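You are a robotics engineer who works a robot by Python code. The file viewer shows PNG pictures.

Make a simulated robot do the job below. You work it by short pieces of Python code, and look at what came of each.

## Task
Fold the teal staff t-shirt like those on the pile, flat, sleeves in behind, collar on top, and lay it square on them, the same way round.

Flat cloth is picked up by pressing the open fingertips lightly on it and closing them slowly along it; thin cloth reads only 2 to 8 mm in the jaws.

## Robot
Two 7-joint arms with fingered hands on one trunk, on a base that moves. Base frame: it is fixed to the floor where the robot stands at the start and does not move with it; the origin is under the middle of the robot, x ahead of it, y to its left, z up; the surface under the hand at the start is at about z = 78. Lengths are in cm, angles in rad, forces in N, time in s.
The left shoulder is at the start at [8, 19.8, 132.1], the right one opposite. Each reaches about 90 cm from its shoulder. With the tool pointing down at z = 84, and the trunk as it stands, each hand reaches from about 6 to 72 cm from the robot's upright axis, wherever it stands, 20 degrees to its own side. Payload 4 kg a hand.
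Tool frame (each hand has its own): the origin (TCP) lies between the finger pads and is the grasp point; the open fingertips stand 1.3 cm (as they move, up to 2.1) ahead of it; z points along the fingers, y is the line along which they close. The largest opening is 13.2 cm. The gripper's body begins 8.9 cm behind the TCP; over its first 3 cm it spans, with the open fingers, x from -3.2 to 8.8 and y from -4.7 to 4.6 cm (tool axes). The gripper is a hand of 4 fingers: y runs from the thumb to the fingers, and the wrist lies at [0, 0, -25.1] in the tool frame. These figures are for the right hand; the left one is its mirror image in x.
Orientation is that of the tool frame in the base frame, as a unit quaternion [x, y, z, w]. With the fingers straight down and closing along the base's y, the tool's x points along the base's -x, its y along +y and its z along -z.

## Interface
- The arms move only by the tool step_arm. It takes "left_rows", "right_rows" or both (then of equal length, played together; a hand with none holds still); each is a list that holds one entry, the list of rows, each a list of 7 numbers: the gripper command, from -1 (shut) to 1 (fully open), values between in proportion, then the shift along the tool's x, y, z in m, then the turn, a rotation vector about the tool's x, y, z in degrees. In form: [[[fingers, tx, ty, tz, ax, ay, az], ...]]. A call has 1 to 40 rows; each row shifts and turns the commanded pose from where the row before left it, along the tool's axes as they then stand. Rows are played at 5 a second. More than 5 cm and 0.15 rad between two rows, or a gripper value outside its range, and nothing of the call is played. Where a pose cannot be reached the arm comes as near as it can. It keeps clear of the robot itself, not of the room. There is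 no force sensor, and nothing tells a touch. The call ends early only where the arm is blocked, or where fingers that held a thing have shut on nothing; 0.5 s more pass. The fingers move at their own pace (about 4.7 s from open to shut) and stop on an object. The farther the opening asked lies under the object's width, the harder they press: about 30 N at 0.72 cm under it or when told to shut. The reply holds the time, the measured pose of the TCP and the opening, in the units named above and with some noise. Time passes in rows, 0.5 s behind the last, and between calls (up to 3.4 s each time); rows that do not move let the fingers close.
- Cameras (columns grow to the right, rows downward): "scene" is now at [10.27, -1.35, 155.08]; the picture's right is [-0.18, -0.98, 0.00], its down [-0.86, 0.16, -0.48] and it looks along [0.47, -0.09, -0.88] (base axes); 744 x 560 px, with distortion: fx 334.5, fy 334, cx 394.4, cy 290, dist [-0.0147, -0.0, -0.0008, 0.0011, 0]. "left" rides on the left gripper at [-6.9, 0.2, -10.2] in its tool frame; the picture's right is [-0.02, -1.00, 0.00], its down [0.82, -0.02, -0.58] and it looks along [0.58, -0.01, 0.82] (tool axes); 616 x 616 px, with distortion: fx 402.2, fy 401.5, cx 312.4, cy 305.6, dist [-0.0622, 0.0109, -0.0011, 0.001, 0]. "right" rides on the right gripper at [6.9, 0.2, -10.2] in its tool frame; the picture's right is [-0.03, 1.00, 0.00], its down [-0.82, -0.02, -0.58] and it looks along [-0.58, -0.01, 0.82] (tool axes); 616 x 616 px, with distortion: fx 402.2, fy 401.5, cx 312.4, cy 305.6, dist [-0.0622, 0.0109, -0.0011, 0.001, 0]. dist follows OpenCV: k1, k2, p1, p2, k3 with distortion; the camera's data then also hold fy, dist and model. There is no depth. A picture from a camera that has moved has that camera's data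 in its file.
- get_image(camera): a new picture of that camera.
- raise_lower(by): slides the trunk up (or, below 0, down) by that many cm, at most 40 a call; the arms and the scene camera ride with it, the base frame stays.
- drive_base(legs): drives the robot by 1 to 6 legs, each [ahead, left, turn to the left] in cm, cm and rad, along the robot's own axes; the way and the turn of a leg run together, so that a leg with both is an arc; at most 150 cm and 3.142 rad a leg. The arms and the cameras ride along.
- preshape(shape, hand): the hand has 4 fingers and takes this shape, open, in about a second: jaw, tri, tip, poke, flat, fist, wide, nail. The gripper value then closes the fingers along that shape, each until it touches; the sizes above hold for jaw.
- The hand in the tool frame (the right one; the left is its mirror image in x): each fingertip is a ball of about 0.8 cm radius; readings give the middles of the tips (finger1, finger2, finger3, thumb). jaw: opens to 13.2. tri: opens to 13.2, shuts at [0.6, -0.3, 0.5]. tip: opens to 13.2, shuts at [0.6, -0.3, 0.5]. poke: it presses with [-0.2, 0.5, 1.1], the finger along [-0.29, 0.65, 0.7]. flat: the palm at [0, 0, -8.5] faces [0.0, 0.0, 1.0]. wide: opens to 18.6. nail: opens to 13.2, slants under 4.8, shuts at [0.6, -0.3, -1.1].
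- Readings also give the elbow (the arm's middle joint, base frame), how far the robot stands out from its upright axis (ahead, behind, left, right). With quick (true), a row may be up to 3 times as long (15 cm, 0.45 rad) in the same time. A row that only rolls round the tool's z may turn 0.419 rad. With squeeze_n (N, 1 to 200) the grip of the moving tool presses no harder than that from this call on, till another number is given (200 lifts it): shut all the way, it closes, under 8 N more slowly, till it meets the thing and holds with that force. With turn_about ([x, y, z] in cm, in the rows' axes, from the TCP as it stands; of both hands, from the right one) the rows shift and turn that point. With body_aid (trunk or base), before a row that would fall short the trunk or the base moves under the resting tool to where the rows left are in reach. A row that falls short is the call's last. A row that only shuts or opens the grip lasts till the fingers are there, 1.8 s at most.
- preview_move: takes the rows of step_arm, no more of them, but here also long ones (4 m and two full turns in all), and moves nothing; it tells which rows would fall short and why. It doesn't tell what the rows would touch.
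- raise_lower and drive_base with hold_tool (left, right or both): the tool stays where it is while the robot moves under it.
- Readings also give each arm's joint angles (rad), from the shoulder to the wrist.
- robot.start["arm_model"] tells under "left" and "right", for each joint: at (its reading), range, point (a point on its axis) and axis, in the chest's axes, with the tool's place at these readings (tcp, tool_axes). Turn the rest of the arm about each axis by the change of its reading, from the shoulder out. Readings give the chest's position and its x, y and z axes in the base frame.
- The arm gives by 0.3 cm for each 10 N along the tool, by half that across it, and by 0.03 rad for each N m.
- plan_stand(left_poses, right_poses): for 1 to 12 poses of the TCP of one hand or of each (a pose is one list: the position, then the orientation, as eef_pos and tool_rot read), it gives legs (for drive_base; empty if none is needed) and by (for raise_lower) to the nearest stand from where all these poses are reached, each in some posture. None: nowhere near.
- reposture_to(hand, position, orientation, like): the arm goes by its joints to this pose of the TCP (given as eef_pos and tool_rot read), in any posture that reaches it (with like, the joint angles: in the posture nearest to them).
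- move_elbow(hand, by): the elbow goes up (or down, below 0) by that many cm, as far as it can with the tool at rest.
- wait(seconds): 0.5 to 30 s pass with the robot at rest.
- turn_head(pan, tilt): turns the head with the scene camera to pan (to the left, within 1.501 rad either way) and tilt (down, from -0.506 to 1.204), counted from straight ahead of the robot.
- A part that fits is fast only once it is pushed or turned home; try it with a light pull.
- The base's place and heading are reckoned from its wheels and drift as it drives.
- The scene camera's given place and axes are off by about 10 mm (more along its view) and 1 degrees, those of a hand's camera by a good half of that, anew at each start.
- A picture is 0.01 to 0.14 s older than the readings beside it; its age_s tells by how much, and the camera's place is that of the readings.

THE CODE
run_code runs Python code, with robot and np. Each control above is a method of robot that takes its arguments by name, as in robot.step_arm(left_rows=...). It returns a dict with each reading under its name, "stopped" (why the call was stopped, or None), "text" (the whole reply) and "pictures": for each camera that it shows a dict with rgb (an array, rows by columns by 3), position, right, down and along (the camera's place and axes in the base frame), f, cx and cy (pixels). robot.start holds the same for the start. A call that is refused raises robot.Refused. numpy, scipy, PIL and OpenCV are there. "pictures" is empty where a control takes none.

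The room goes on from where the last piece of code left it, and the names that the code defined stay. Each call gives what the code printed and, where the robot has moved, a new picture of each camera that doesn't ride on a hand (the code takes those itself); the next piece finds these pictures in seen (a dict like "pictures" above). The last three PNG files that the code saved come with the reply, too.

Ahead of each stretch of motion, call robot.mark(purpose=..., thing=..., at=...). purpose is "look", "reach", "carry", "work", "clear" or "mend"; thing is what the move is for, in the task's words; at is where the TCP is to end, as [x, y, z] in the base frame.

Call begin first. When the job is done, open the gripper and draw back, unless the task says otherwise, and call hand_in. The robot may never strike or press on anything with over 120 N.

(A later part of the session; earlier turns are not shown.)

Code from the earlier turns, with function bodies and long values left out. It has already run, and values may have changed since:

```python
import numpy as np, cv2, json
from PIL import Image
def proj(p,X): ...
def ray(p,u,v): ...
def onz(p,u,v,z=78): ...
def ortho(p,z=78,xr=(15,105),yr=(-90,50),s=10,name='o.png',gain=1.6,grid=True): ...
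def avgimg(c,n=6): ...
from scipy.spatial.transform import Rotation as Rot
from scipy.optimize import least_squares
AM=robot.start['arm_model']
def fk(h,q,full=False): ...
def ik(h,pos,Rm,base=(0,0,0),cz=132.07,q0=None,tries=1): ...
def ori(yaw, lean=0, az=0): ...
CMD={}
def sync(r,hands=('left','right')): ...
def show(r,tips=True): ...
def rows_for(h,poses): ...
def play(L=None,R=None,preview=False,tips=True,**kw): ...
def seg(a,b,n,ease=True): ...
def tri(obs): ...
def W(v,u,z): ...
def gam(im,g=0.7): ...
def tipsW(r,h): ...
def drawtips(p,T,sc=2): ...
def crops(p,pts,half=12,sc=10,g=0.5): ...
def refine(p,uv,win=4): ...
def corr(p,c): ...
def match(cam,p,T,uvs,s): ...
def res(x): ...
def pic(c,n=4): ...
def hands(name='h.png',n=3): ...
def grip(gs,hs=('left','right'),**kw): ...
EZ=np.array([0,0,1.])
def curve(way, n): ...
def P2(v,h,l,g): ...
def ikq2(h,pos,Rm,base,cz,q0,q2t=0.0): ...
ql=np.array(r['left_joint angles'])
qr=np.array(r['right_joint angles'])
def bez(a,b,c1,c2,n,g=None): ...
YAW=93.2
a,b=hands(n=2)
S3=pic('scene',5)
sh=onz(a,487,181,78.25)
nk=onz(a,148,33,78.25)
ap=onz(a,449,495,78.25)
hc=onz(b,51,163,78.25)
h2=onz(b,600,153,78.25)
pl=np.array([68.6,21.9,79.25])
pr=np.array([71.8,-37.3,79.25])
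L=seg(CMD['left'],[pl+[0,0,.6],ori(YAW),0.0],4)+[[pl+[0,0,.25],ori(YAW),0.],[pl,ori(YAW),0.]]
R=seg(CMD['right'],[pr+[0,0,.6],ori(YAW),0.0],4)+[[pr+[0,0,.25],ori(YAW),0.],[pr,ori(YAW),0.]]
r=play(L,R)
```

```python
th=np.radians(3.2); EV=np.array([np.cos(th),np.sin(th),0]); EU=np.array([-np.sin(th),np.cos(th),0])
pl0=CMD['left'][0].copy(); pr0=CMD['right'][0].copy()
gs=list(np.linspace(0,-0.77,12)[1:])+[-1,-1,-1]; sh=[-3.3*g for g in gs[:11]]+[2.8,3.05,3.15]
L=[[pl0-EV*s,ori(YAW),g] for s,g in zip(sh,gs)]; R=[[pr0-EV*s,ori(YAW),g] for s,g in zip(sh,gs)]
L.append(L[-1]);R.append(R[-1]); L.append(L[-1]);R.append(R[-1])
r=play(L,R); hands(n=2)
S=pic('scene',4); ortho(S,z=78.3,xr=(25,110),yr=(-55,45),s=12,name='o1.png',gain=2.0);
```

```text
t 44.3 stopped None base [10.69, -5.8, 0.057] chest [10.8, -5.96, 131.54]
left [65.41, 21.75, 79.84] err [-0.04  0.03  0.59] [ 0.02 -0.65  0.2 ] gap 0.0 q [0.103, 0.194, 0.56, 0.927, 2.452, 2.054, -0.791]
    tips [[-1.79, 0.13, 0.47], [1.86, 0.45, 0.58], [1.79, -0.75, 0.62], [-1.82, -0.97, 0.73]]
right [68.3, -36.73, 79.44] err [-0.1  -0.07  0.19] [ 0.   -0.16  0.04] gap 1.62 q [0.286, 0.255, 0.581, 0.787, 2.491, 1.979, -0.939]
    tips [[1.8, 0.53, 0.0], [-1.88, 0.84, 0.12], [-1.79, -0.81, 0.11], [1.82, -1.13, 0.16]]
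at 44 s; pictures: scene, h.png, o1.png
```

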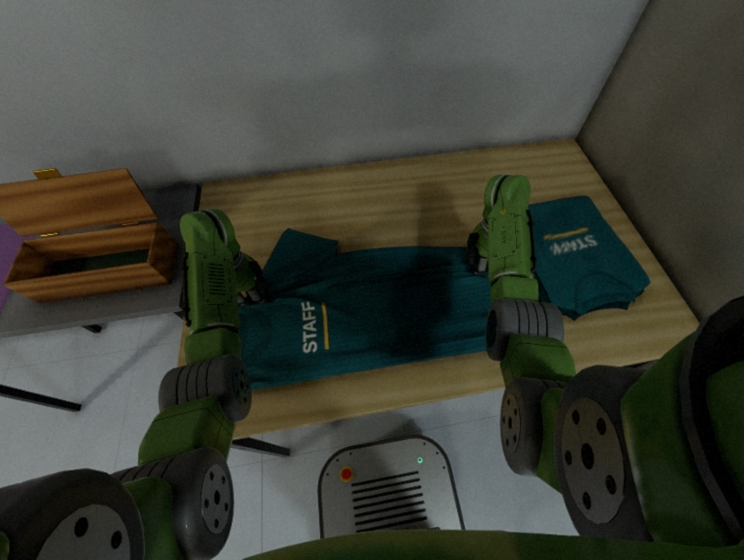

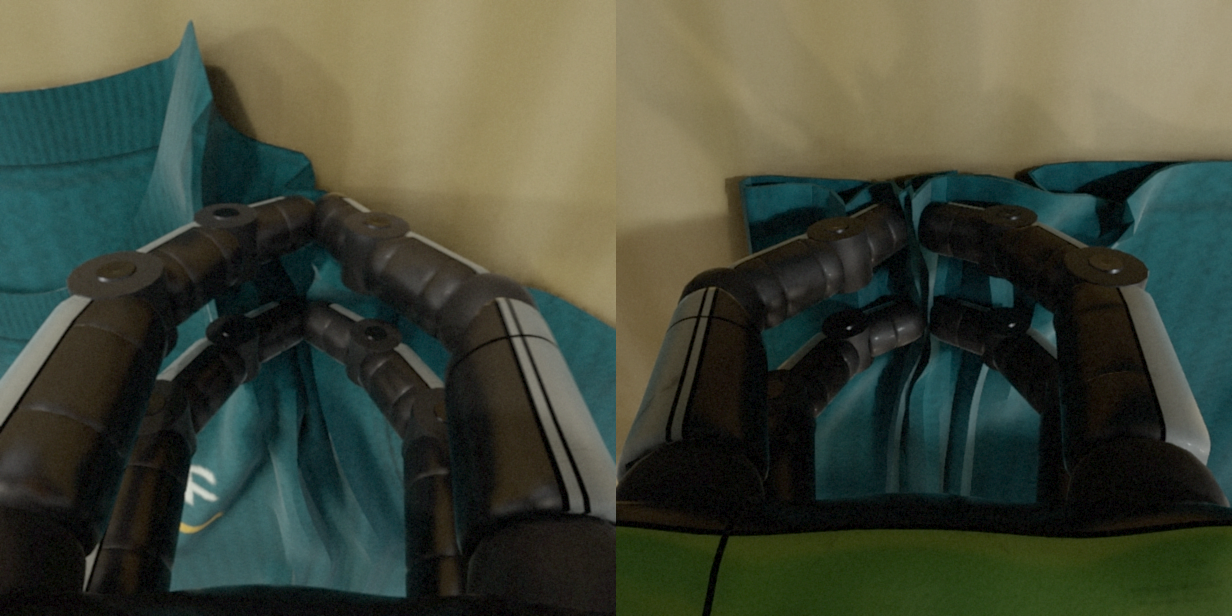

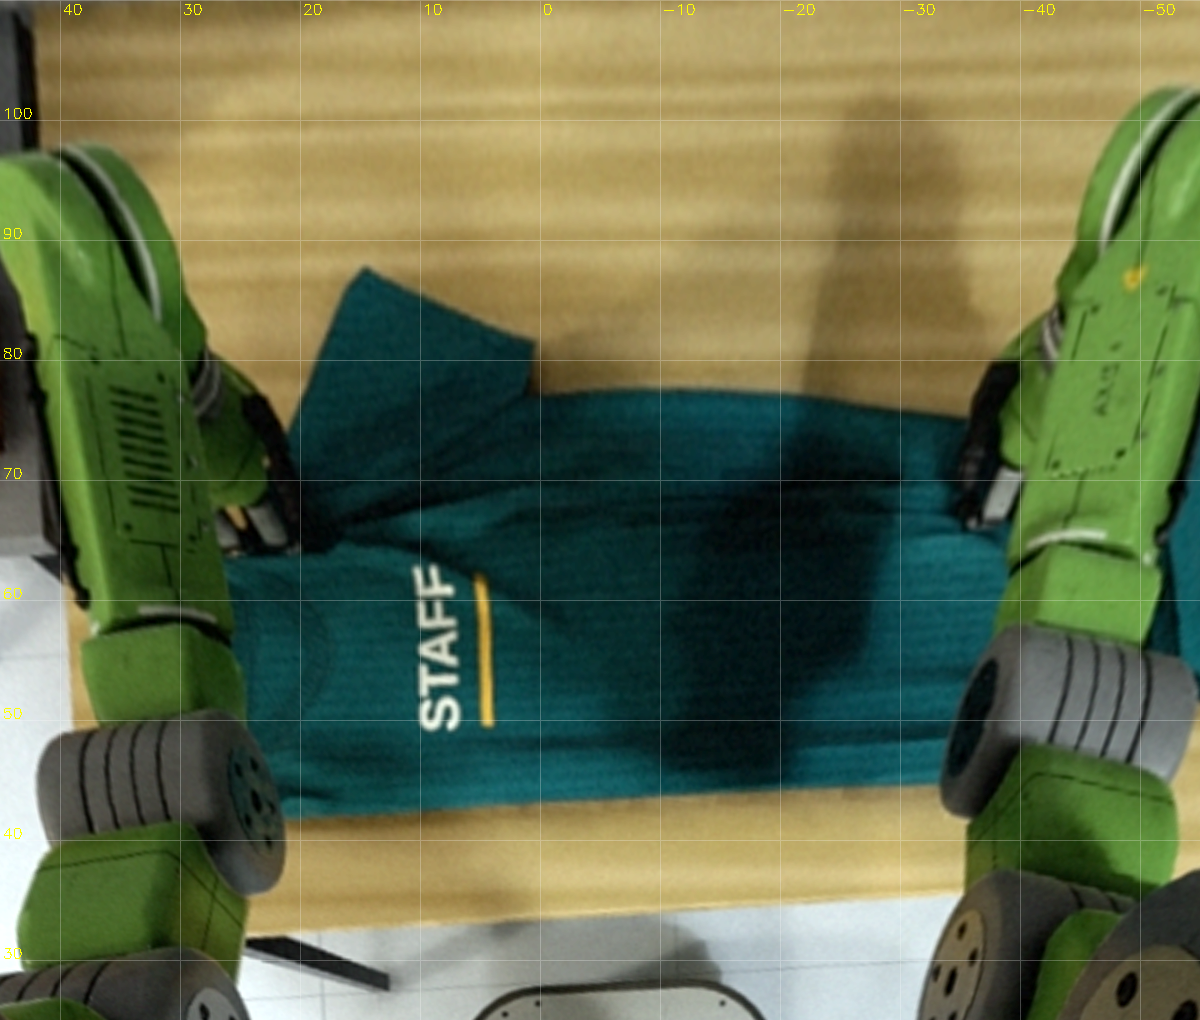

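```python
a=pic('left',6); b=pic('right',6)
Image.fromarray(gam(b['rgb'][130:450,90:600],0.5)).resize((1530,960),Image.BICUBIC).save('zr.png')
Image.fromarray(gam(a['rgb'][0:600,60:520],0.5)).resize((1012,1320),Image.BICUBIC).save('zl.png')
```

```text
at 44 s; pictures: zr.png, zl.png
```

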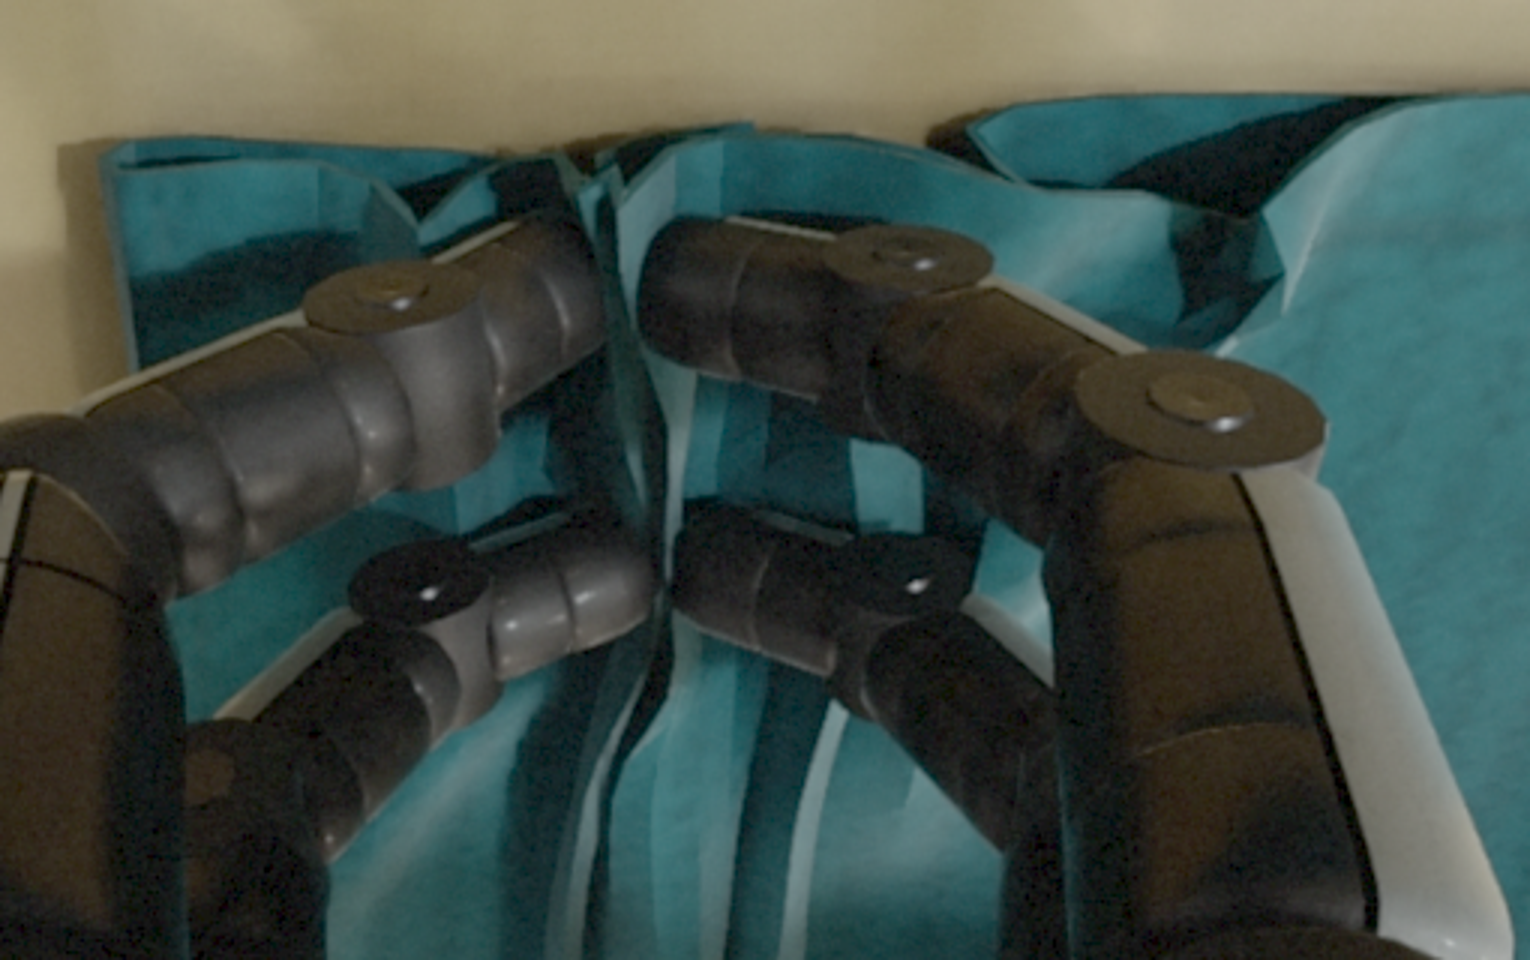

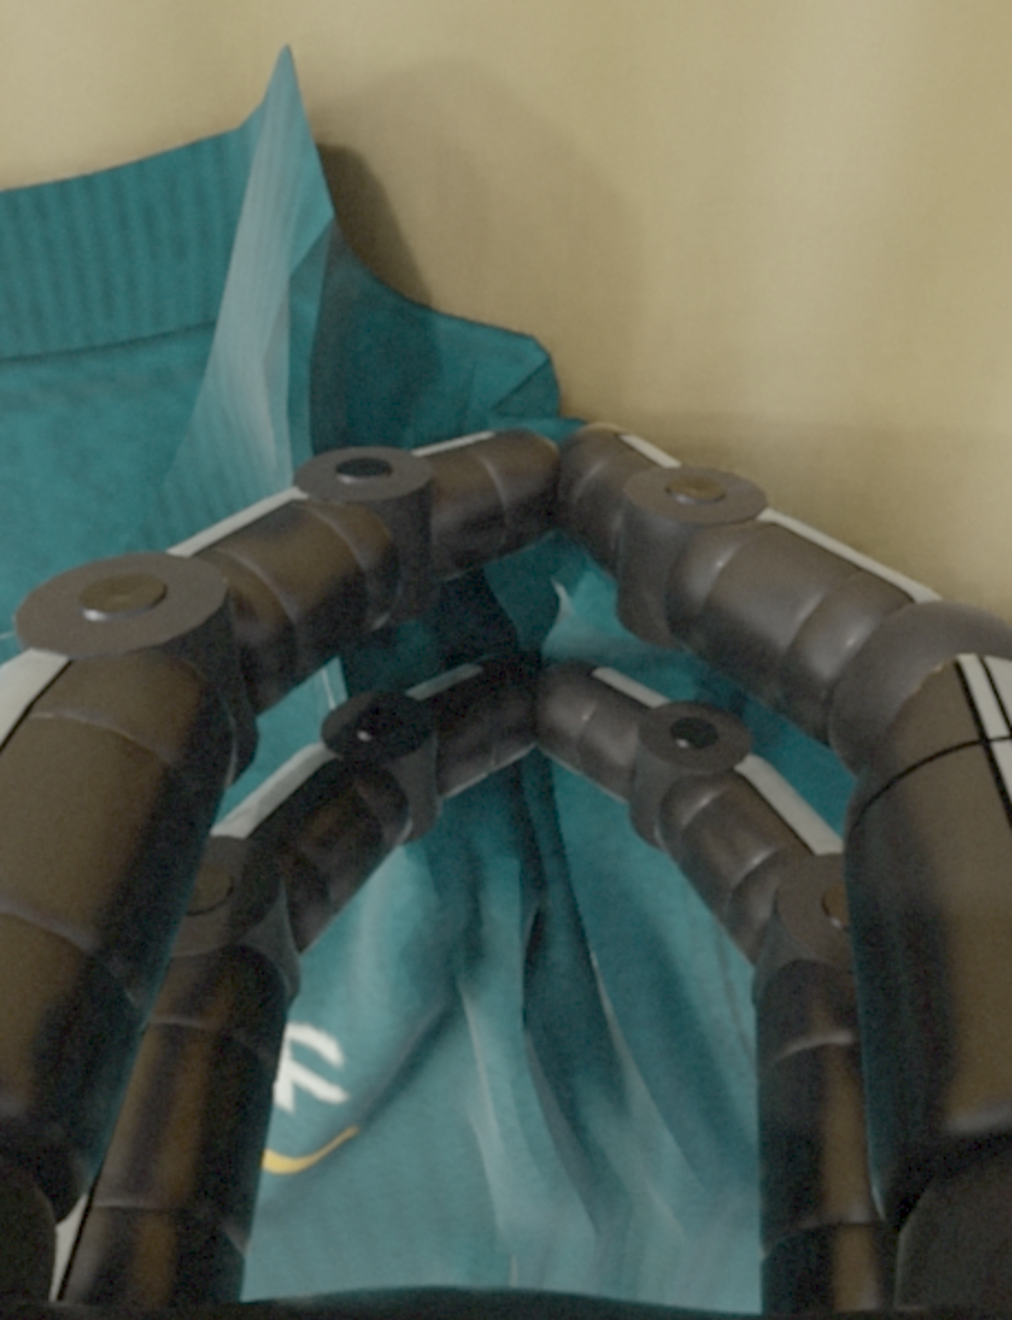

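```python
def farstroke(p0,n=12):
    out=[]
    for i in range(1,n+1):
        t=i/n; half=0.8+3.25*t; le=-7*min(1,t*2); Rm=ori(YAW,le,3.2)
        tip=np.array([p0[0],p0[1],78.85])+EV*(-3.15+0.8+6.3*t)
        out.append([tip-Rm@np.array([0,-half,0.5]),Rm,min(0,max(-0.8,-1+t))])
    return out
L=farstroke(pl0); R=farstroke(pr0); L.append(L[-1]); R.append(R[-1]); print(L[0][0],L[-1][0],R[-1][0])
robot.mark(purpose='mend',thing='teal staff t-shirt: smooth the rucks after a missed pinch',at=list(L[-1][0]))
r=play(L,R); 
if r['stopped']: sync(r)
a,b=hands(n=2)
S=pic('scene',4); ortho(S,z=78.3,xr=(25,110),yr=(-55,45),s=12,name='o1.png',gain=2.0);
```

```text
[65.72 21.74 79.37] [68.59 21.9  79.84] [ 71.53 -36.49  79.84]
t 48.3 stopped None base [10.7, -5.8, 0.057] chest [10.98, -5.92, 131.55]
left [68.45, 21.87, 80.04] err [-0.14 -0.03  0.2 ] [-0.03 -0.27  0.13] gap 6.56 q [0.091, 0.511, 0.394, 0.648, 2.445, 2.047, -0.775]
    tips [[-1.81, 4.14, 0.42], [1.74, 4.04, 0.52], [1.77, -4.25, 0.49], [-1.87, -4.06, 0.55]]
right [71.35, -36.44, 80.0] err [-0.18  0.05  0.16] [-0.04 -0.27 -0.03] gap 2.07 q [0.255, 0.593, 0.379, 0.524, 2.471, 1.958, -0.895]
    tips [[1.81, 1.11, 0.29], [-1.82, 1.14, 0.51], [-1.76, -1.59, 0.41], [1.86, -1.81, 0.39]]
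at 49 s; pictures: scene, h.png, o1.png
```

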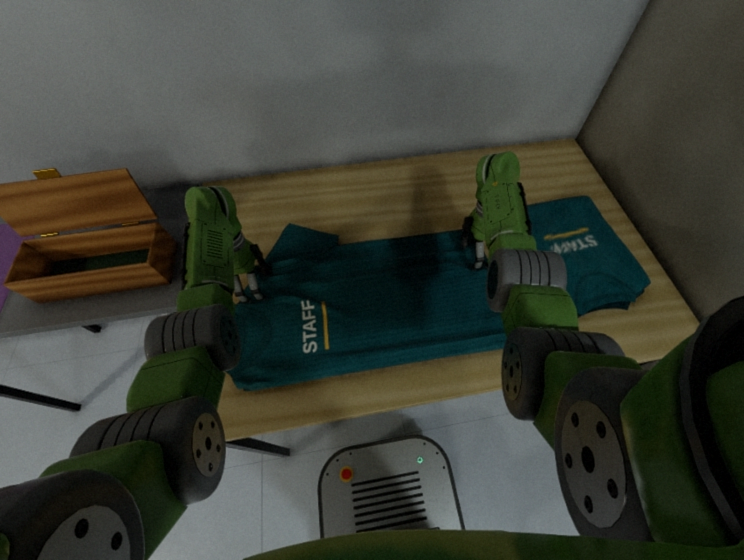

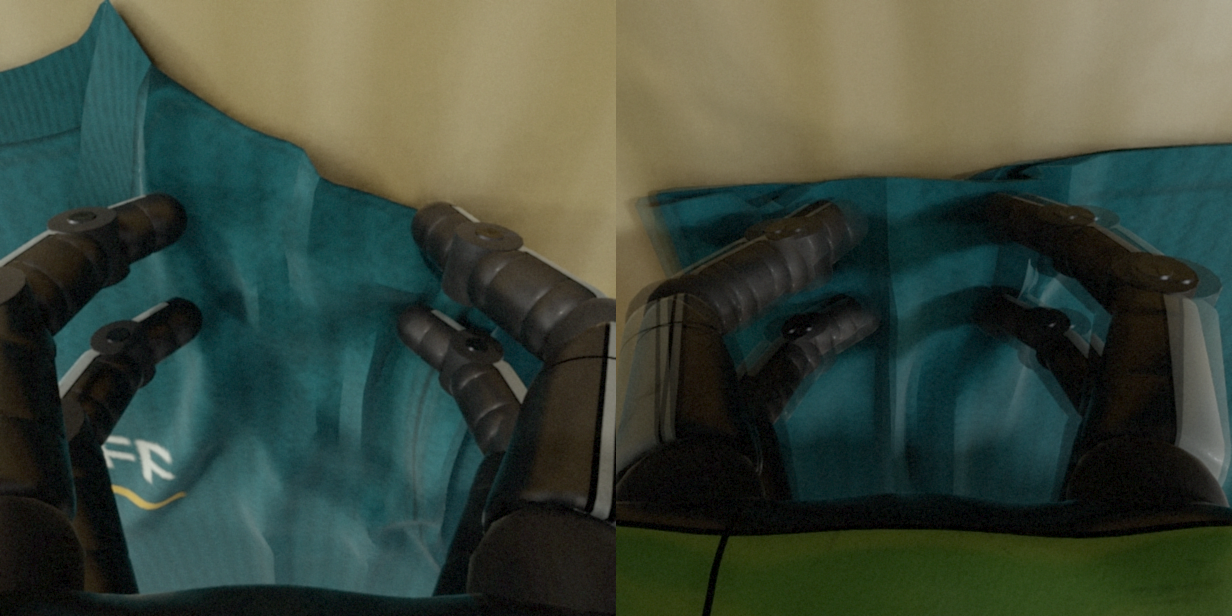

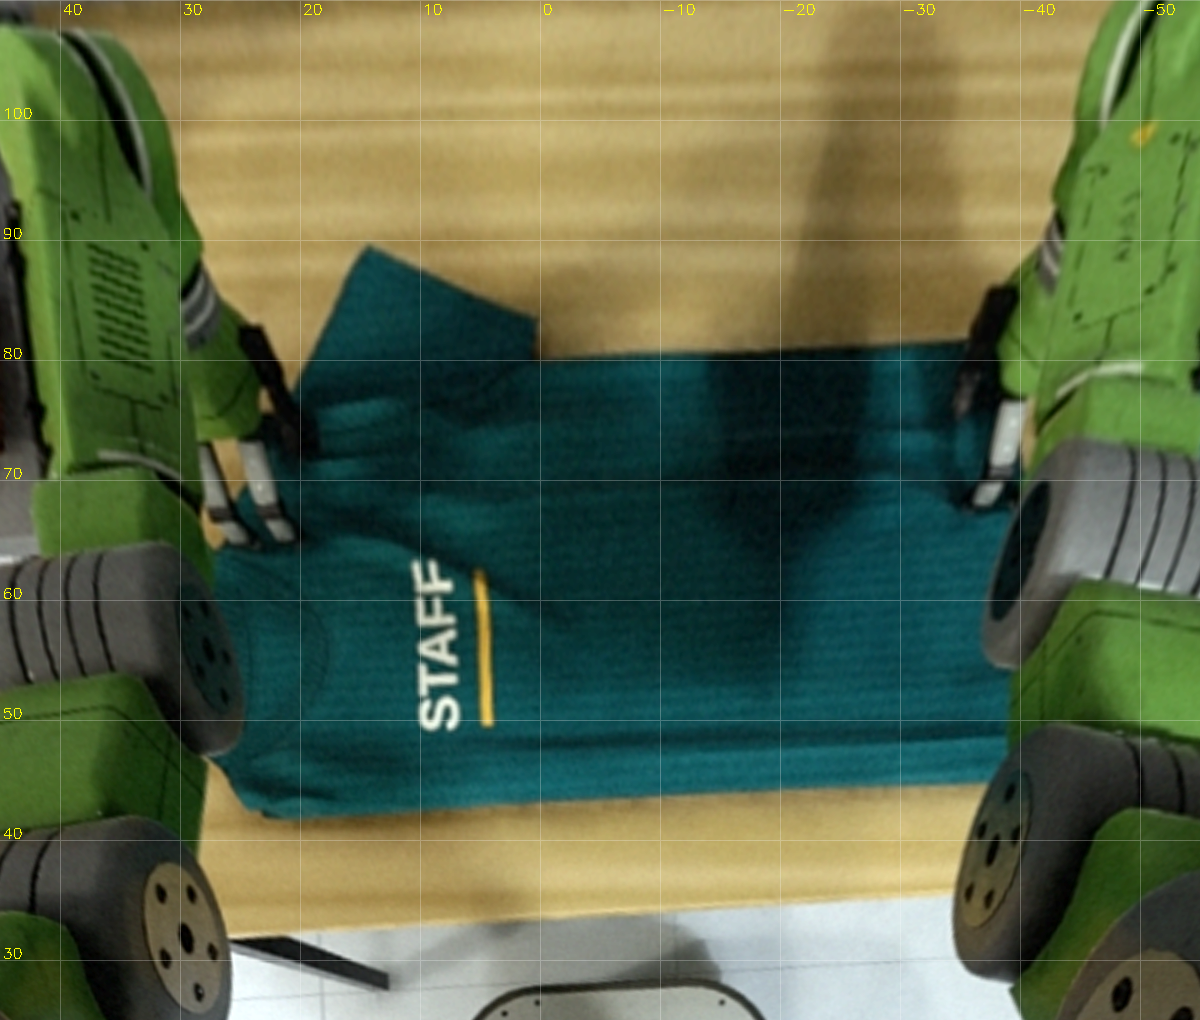

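```python
a=pic('left',5); b=pic('right',5)
Image.fromarray(gam(b['rgb'],0.55)).resize((1232,1232),Image.BICUBIC).save('zr.png')
Image.fromarray(gam(a['rgb'],0.55)).resize((1232,1232),Image.BICUBIC).save('zl.png')
oa=ortho(a,z=78.3,xr=(55,85),yr=(0,35),s=22,name=None,gain=1.6); ob=ortho(b,z=78.3,xr=(55,85),yr=(-48,-18),s=22,name=None,gain=1.6)
Image.fromarray(np.hstack([oa,ob])).save('o2.png')
```

```text
at 49 s; pictures: zr.png, zl.png, o2.png
```

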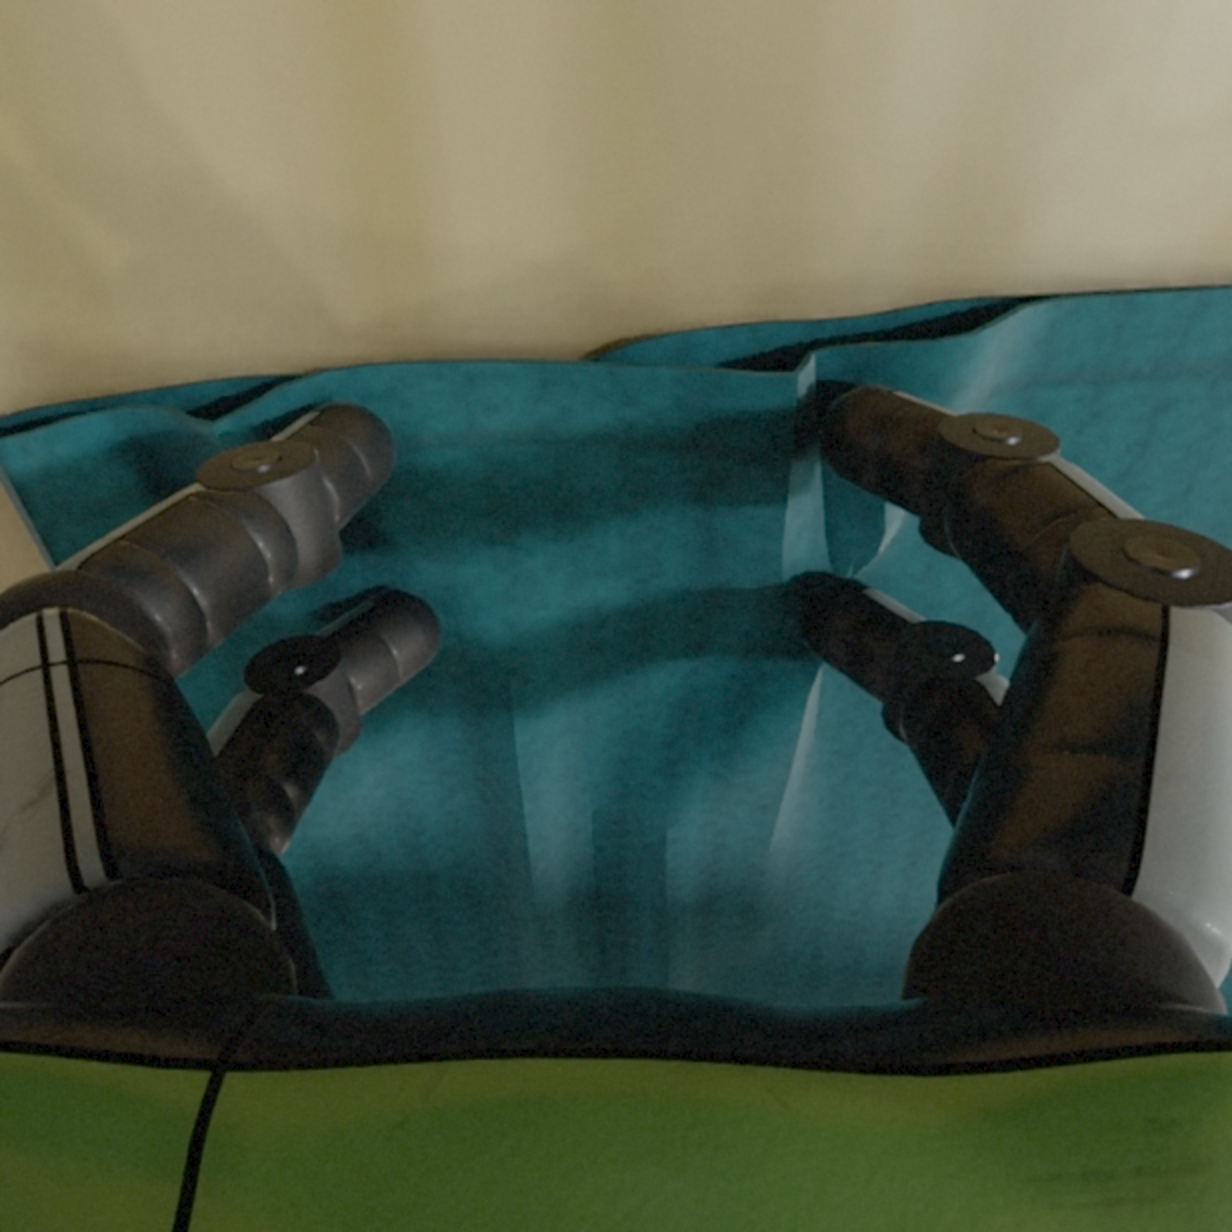

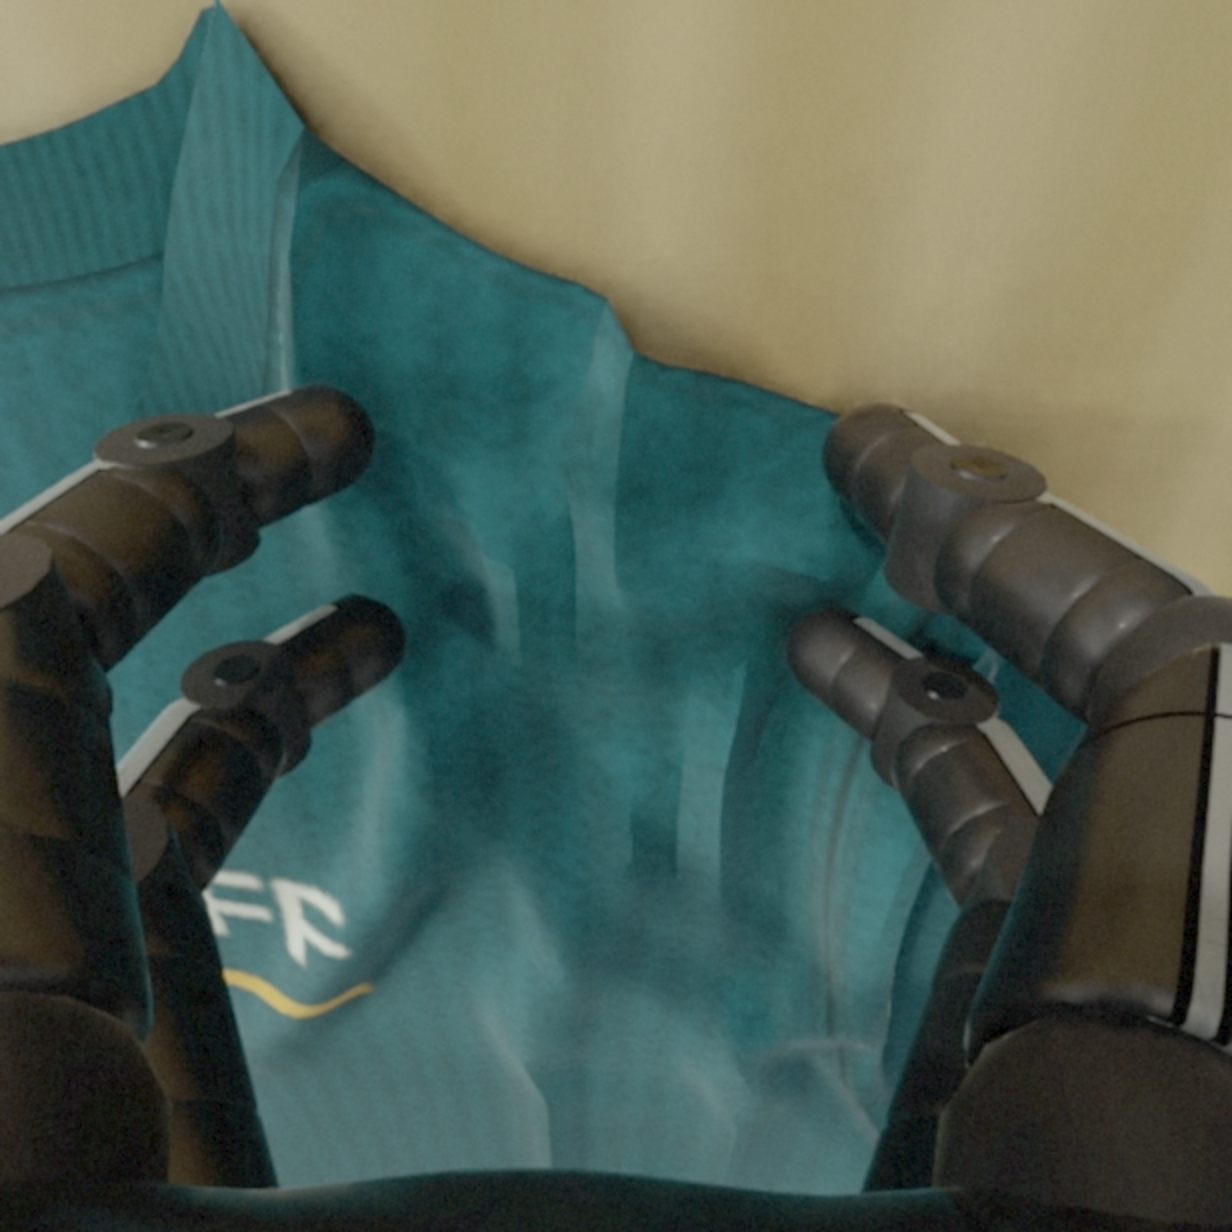

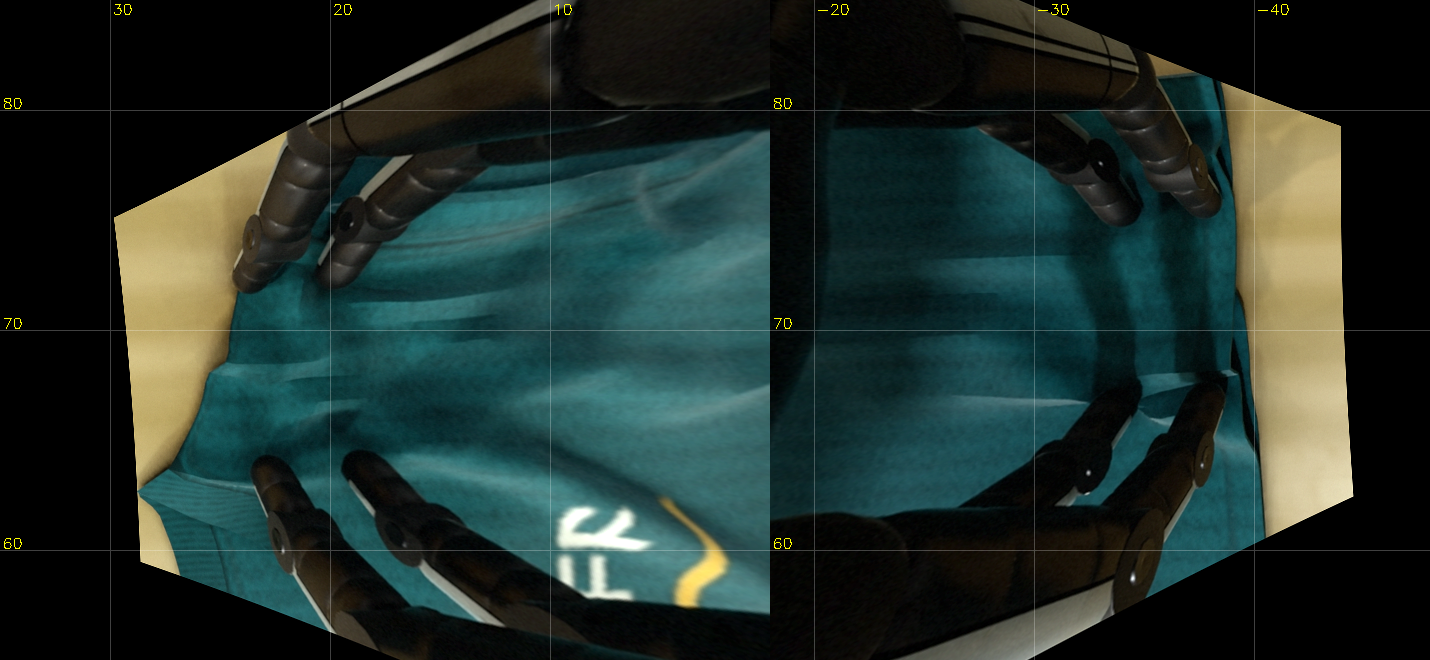

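```python
pl=np.array([68.1,20.9,79.2]); pr=np.array([71.0,-35.7,79.2])
robot.mark(purpose='mend',thing='teal staff t-shirt: grip the far fold line anew',at=list(pl))
L=bez(CMD['left'],[pl,ori(YAW),0.],CMD['left'][0]+[0,0,2],pl+[0,0,2.6],7); R=bez(CMD['right'],[pr,ori(YAW),0.],CMD['right'][0]+[0,0,2],pr+[0,0,2.6],7)
r=play(L,R); hands(n=2);
```

```text
t 51.3 stopped None base [10.69, -5.8, 0.057] chest [10.82, -5.92, 131.55]
left [67.88, 20.89, 79.58] err [-0.22 -0.01  0.38] [-0.15 -0.33  0.12] gap 6.54 q [0.08, 0.321, 0.478, 0.836, 2.487, 1.993, -0.735]
    tips [[-1.81, 4.14, 0.42], [1.74, 4.04, 0.52], [1.82, -4.07, 0.51], [-1.87, -4.06, 0.55]]
right [70.85, -35.71, 79.63] err [-0.15 -0.01  0.43] [ 0.09 -0.24  0.12] gap 6.63 q [0.258, 0.379, 0.497, 0.71, 2.52, 1.927, -0.885]
    tips [[1.8, 4.05, 0.54], [-1.86, 4.12, 0.46], [-1.83, -4.21, 0.66], [1.8, -4.1, 0.47]]
at 51 s; pictures: scene, h.png
```

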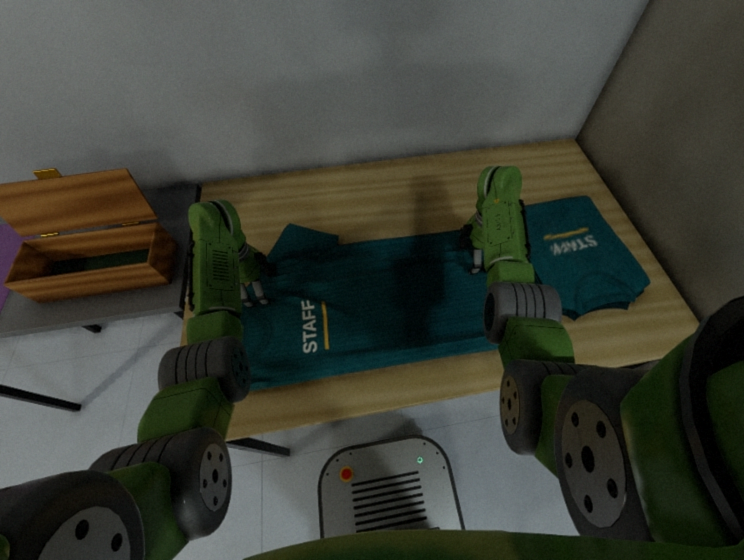

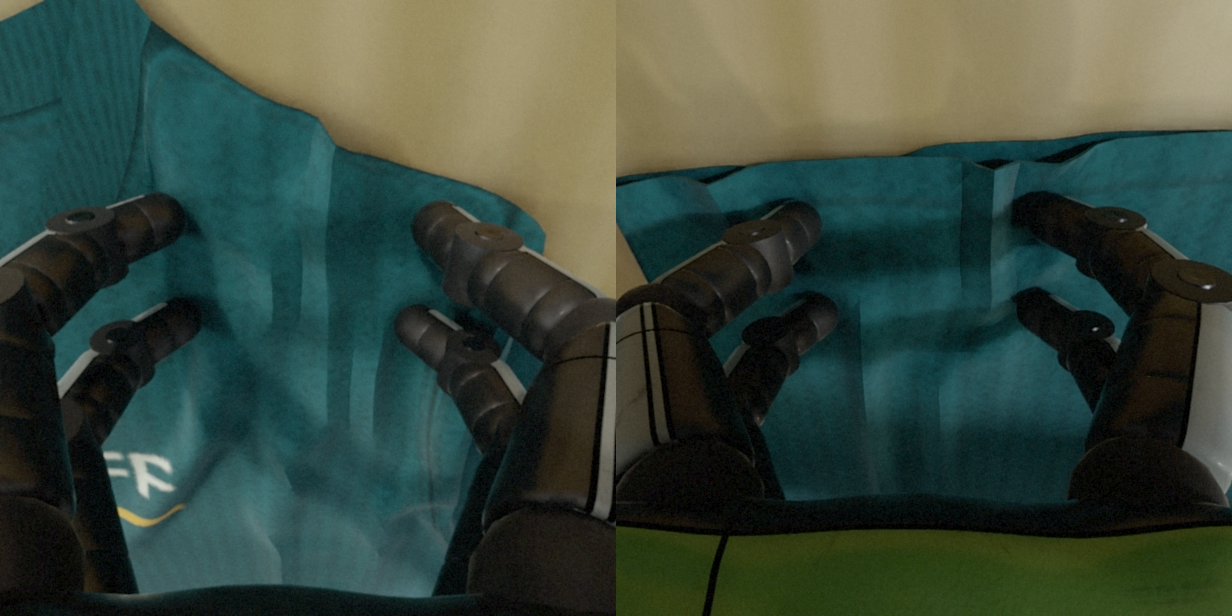

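```python
r=grip([-0.15,-0.3,-0.45,-0.6,-0.75,-1,-1,-1]); a,b=hands(n=2)
S=pic('scene',4); ortho(S,z=78.3,xr=(25,110),yr=(-55,45),s=12,name='o1.png',gain=2.0);
```

```text
t 55.1 stopped None base [10.69, -5.8, 0.057] chest [10.91, -5.91, 131.54]
left [67.88, 20.89, 79.41] err [-0.22 -0.01  0.21] [-0.16 -0.17  0.12] gap 1.51 q [0.08, 0.319, 0.476, 0.836, 2.491, 1.99, -0.733]
    tips [[-1.78, 0.59, 0.06], [1.8, 0.81, 0.23], [1.76, -0.85, 0.23], [-1.89, -1.11, 0.14]]
right [70.8, -35.7, 79.44] err [-0.2   0.    0.24] [ 0.08 -0.08  0.04] gap 1.53 q [0.258, 0.377, 0.497, 0.71, 2.522, 1.925, -0.883]
    tips [[1.81, 0.69, 0.09], [-1.82, 0.75, 0.13], [-1.85, -0.94, 0.17], [1.84, -0.96, 0.3]]
at 55 s; pictures: scene, h.png, o1.png
```

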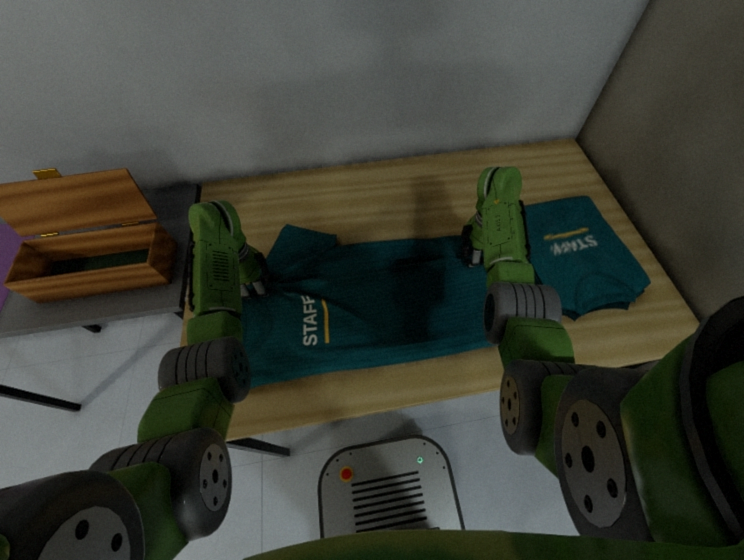

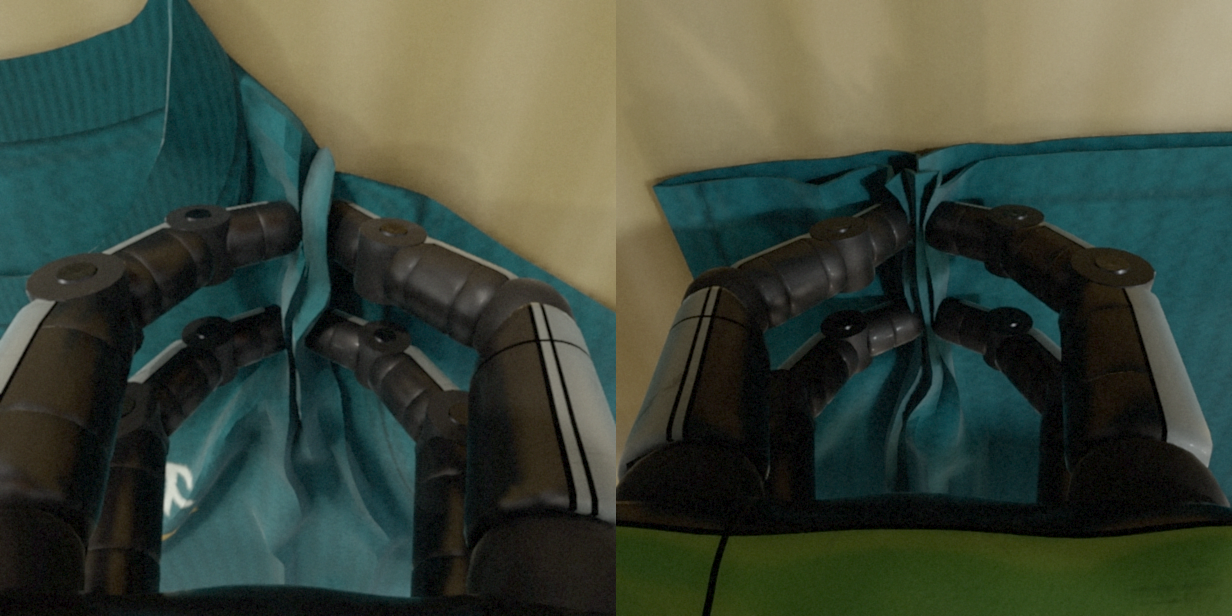

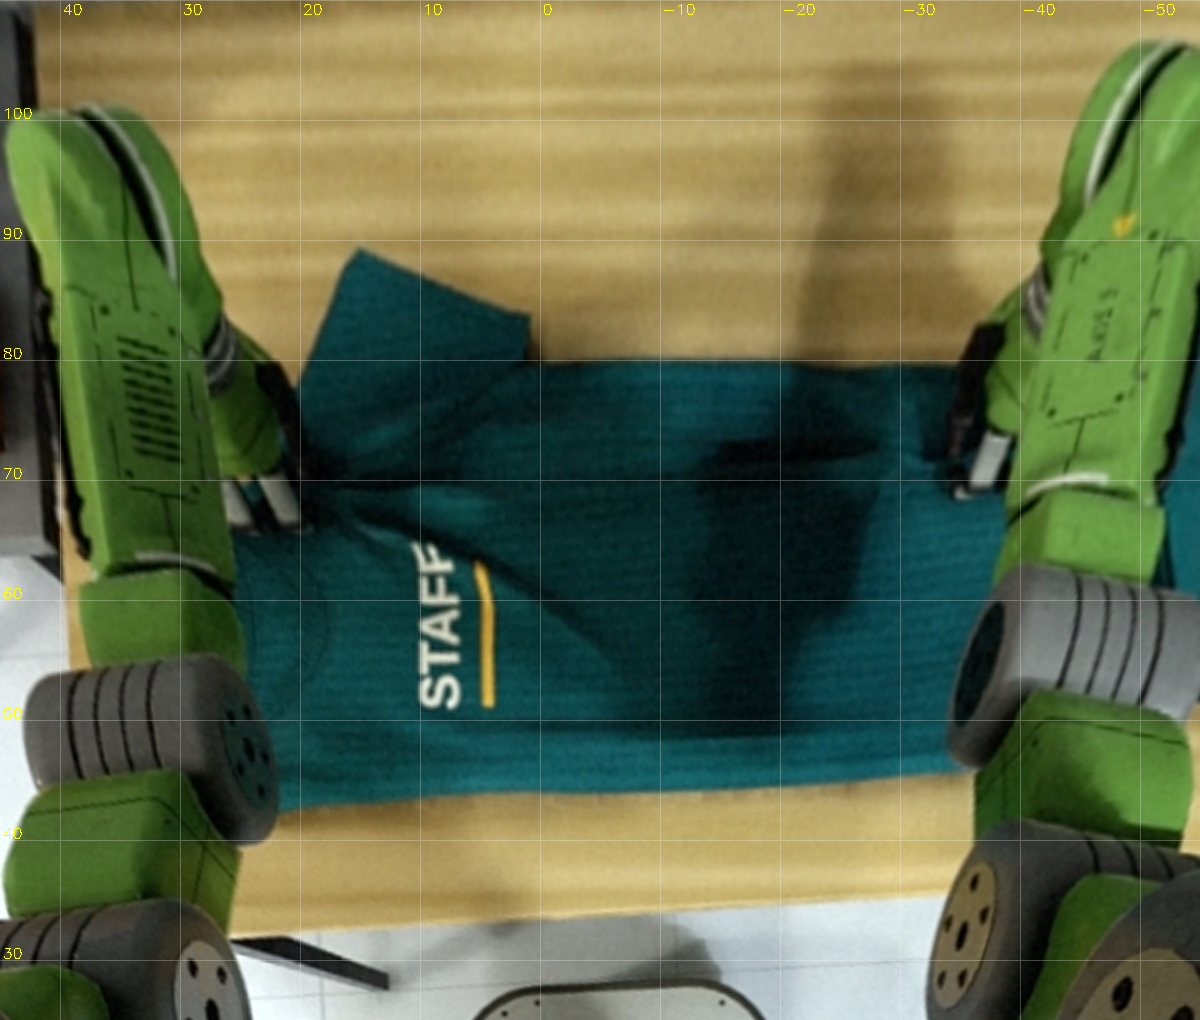

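```python
pl0=CMD['left'][0].copy(); pr0=CMD['right'][0].copy()
def P2(v,h,l,g,sp=1.1,dz=0): return [pl0+EV*v+EZ*h+EU*sp,ori(YAW,l,3.2),g],[pr0+EV*v+EZ*h-EU*sp,ori(YAW,l,3.2),g]
robot.mark(purpose='work',thing='teal staff t-shirt: fold far side and sleeve behind',at=list(P2(-22.5,23,15,-1)[0][0]))
a,b=P2(-11.5,8.5,3,-1)
L=bez(CMD['left'],a,pl0+EZ*3.5-EV*2,a[0]+EV*4-EZ*2.5,8); R=bez(CMD['right'],b,pr0+EZ*3.5-EV*2,b[0]+EV*4-EZ*2.5,8)
r=play(L,R)
if not r['stopped'] and min(r['left_finger_gap'],r['right_finger_gap'])>0.5:
    r=robot.raise_lower(by=8); sync(r); show(r,False)
    a,b=P2(-22.5,23,15,-1); L=seg(CMD['left'],a,9); R=seg(CMD['right'],b,9); play(L,R,preview=True)
hands(n=2);
```

```text
t 58.0 stopped None base [10.69, -5.8, 0.057] chest [10.79, -5.91, 131.54]
left [56.28, 21.33, 87.89] err [-0.28 -0.03  0.19] [-0.09  0.08  0.2 ] gap 1.38 q [0.133, -0.304, 0.991, 1.272, 2.197, 2.459, -1.077]
    tips [[-1.78, 0.59, 0.06], [1.8, 0.81, 0.23], [1.76, -0.85, 0.23], [-1.89, -1.1, 0.26]]
right [59.3, -37.45, 87.84] err [-0.28 -0.01  0.14] [ 0.08 -0.08 -0.12] gap 1.4 q [0.368, -0.257, 1.045, 1.131, 2.269, 2.379, -1.257]
    tips [[1.78, 0.52, 0.13], [-1.82, 0.75, 0.13], [-1.85, -0.94, 0.17], [1.84, -0.96, 0.3]]
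t 59.6 stopped None base [10.69, -5.8, 0.057] chest [10.82, -5.91, 139.5]
left [56.32, 21.31, 95.77] err [0. 0. 0.] [0. 0. 0.] gap 1.38 q [0.131, -0.314, 1.009, 1.257, 2.21, 2.442, -1.065]
right [59.35, -37.45, 95.7] err [0. 0. 0.] [0. 0. 0.] gap 1.4 q [0.368, -0.264, 1.061, 1.112, 2.281, 2.363, -1.244]
every row is in reach
left fingertips at the last pose, as now bent (base frame): [[44.9, 22.6, 102.0], [44.9, 19.0, 101.8], [46.4, 19.1, 102.3], [46.6, 22.8, 102.3]]
right fingertips at the last pose, as now bent (base frame): [[48.2, -39.9, 102.0], [47.8, -36.3, 101.9], [49.4, -36.2, 102.3], [49.8, -39.8, 102.2]]
at 60 s; pictures: scene, h.png
```

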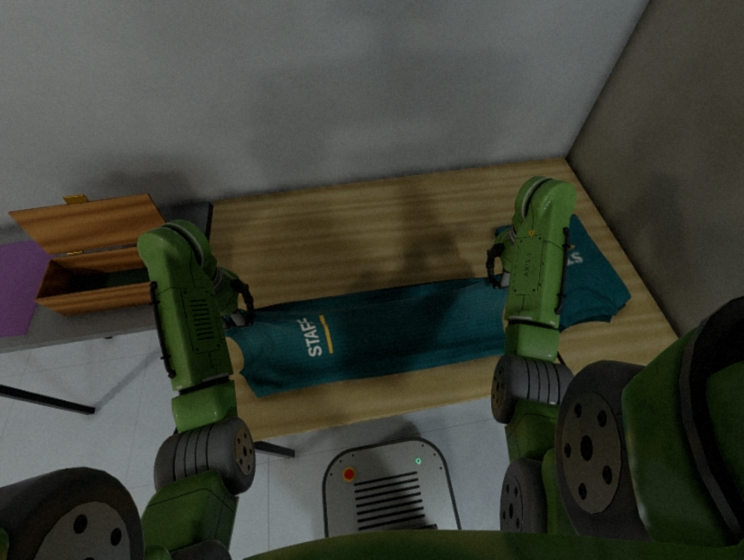

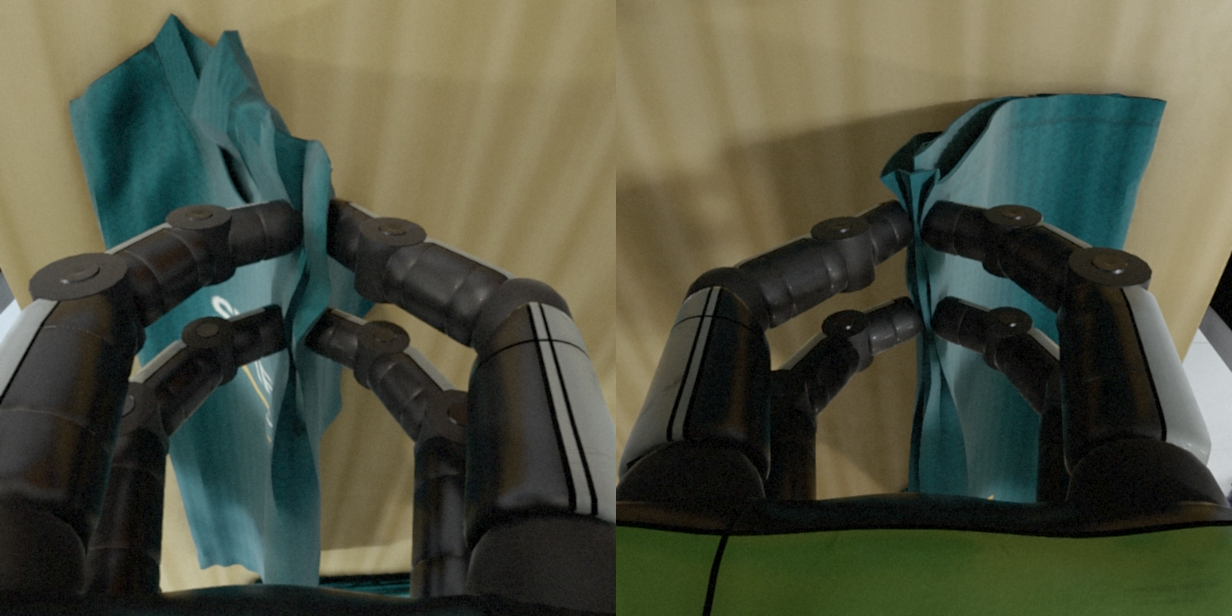

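```python
b=pic('right',6); a=pic('left',6)
Image.fromarray(gam(b['rgb'][60:300,200:570],0.5)).resize((1480,960),Image.BICUBIC).save('zr.png')
Image.fromarray(gam(a['rgb'][0:600,50:450],0.5)).resize((880,1320),Image.BICUBIC).save('zl.png')
```

```text
at 60 s; pictures: zr.png, zl.png
```

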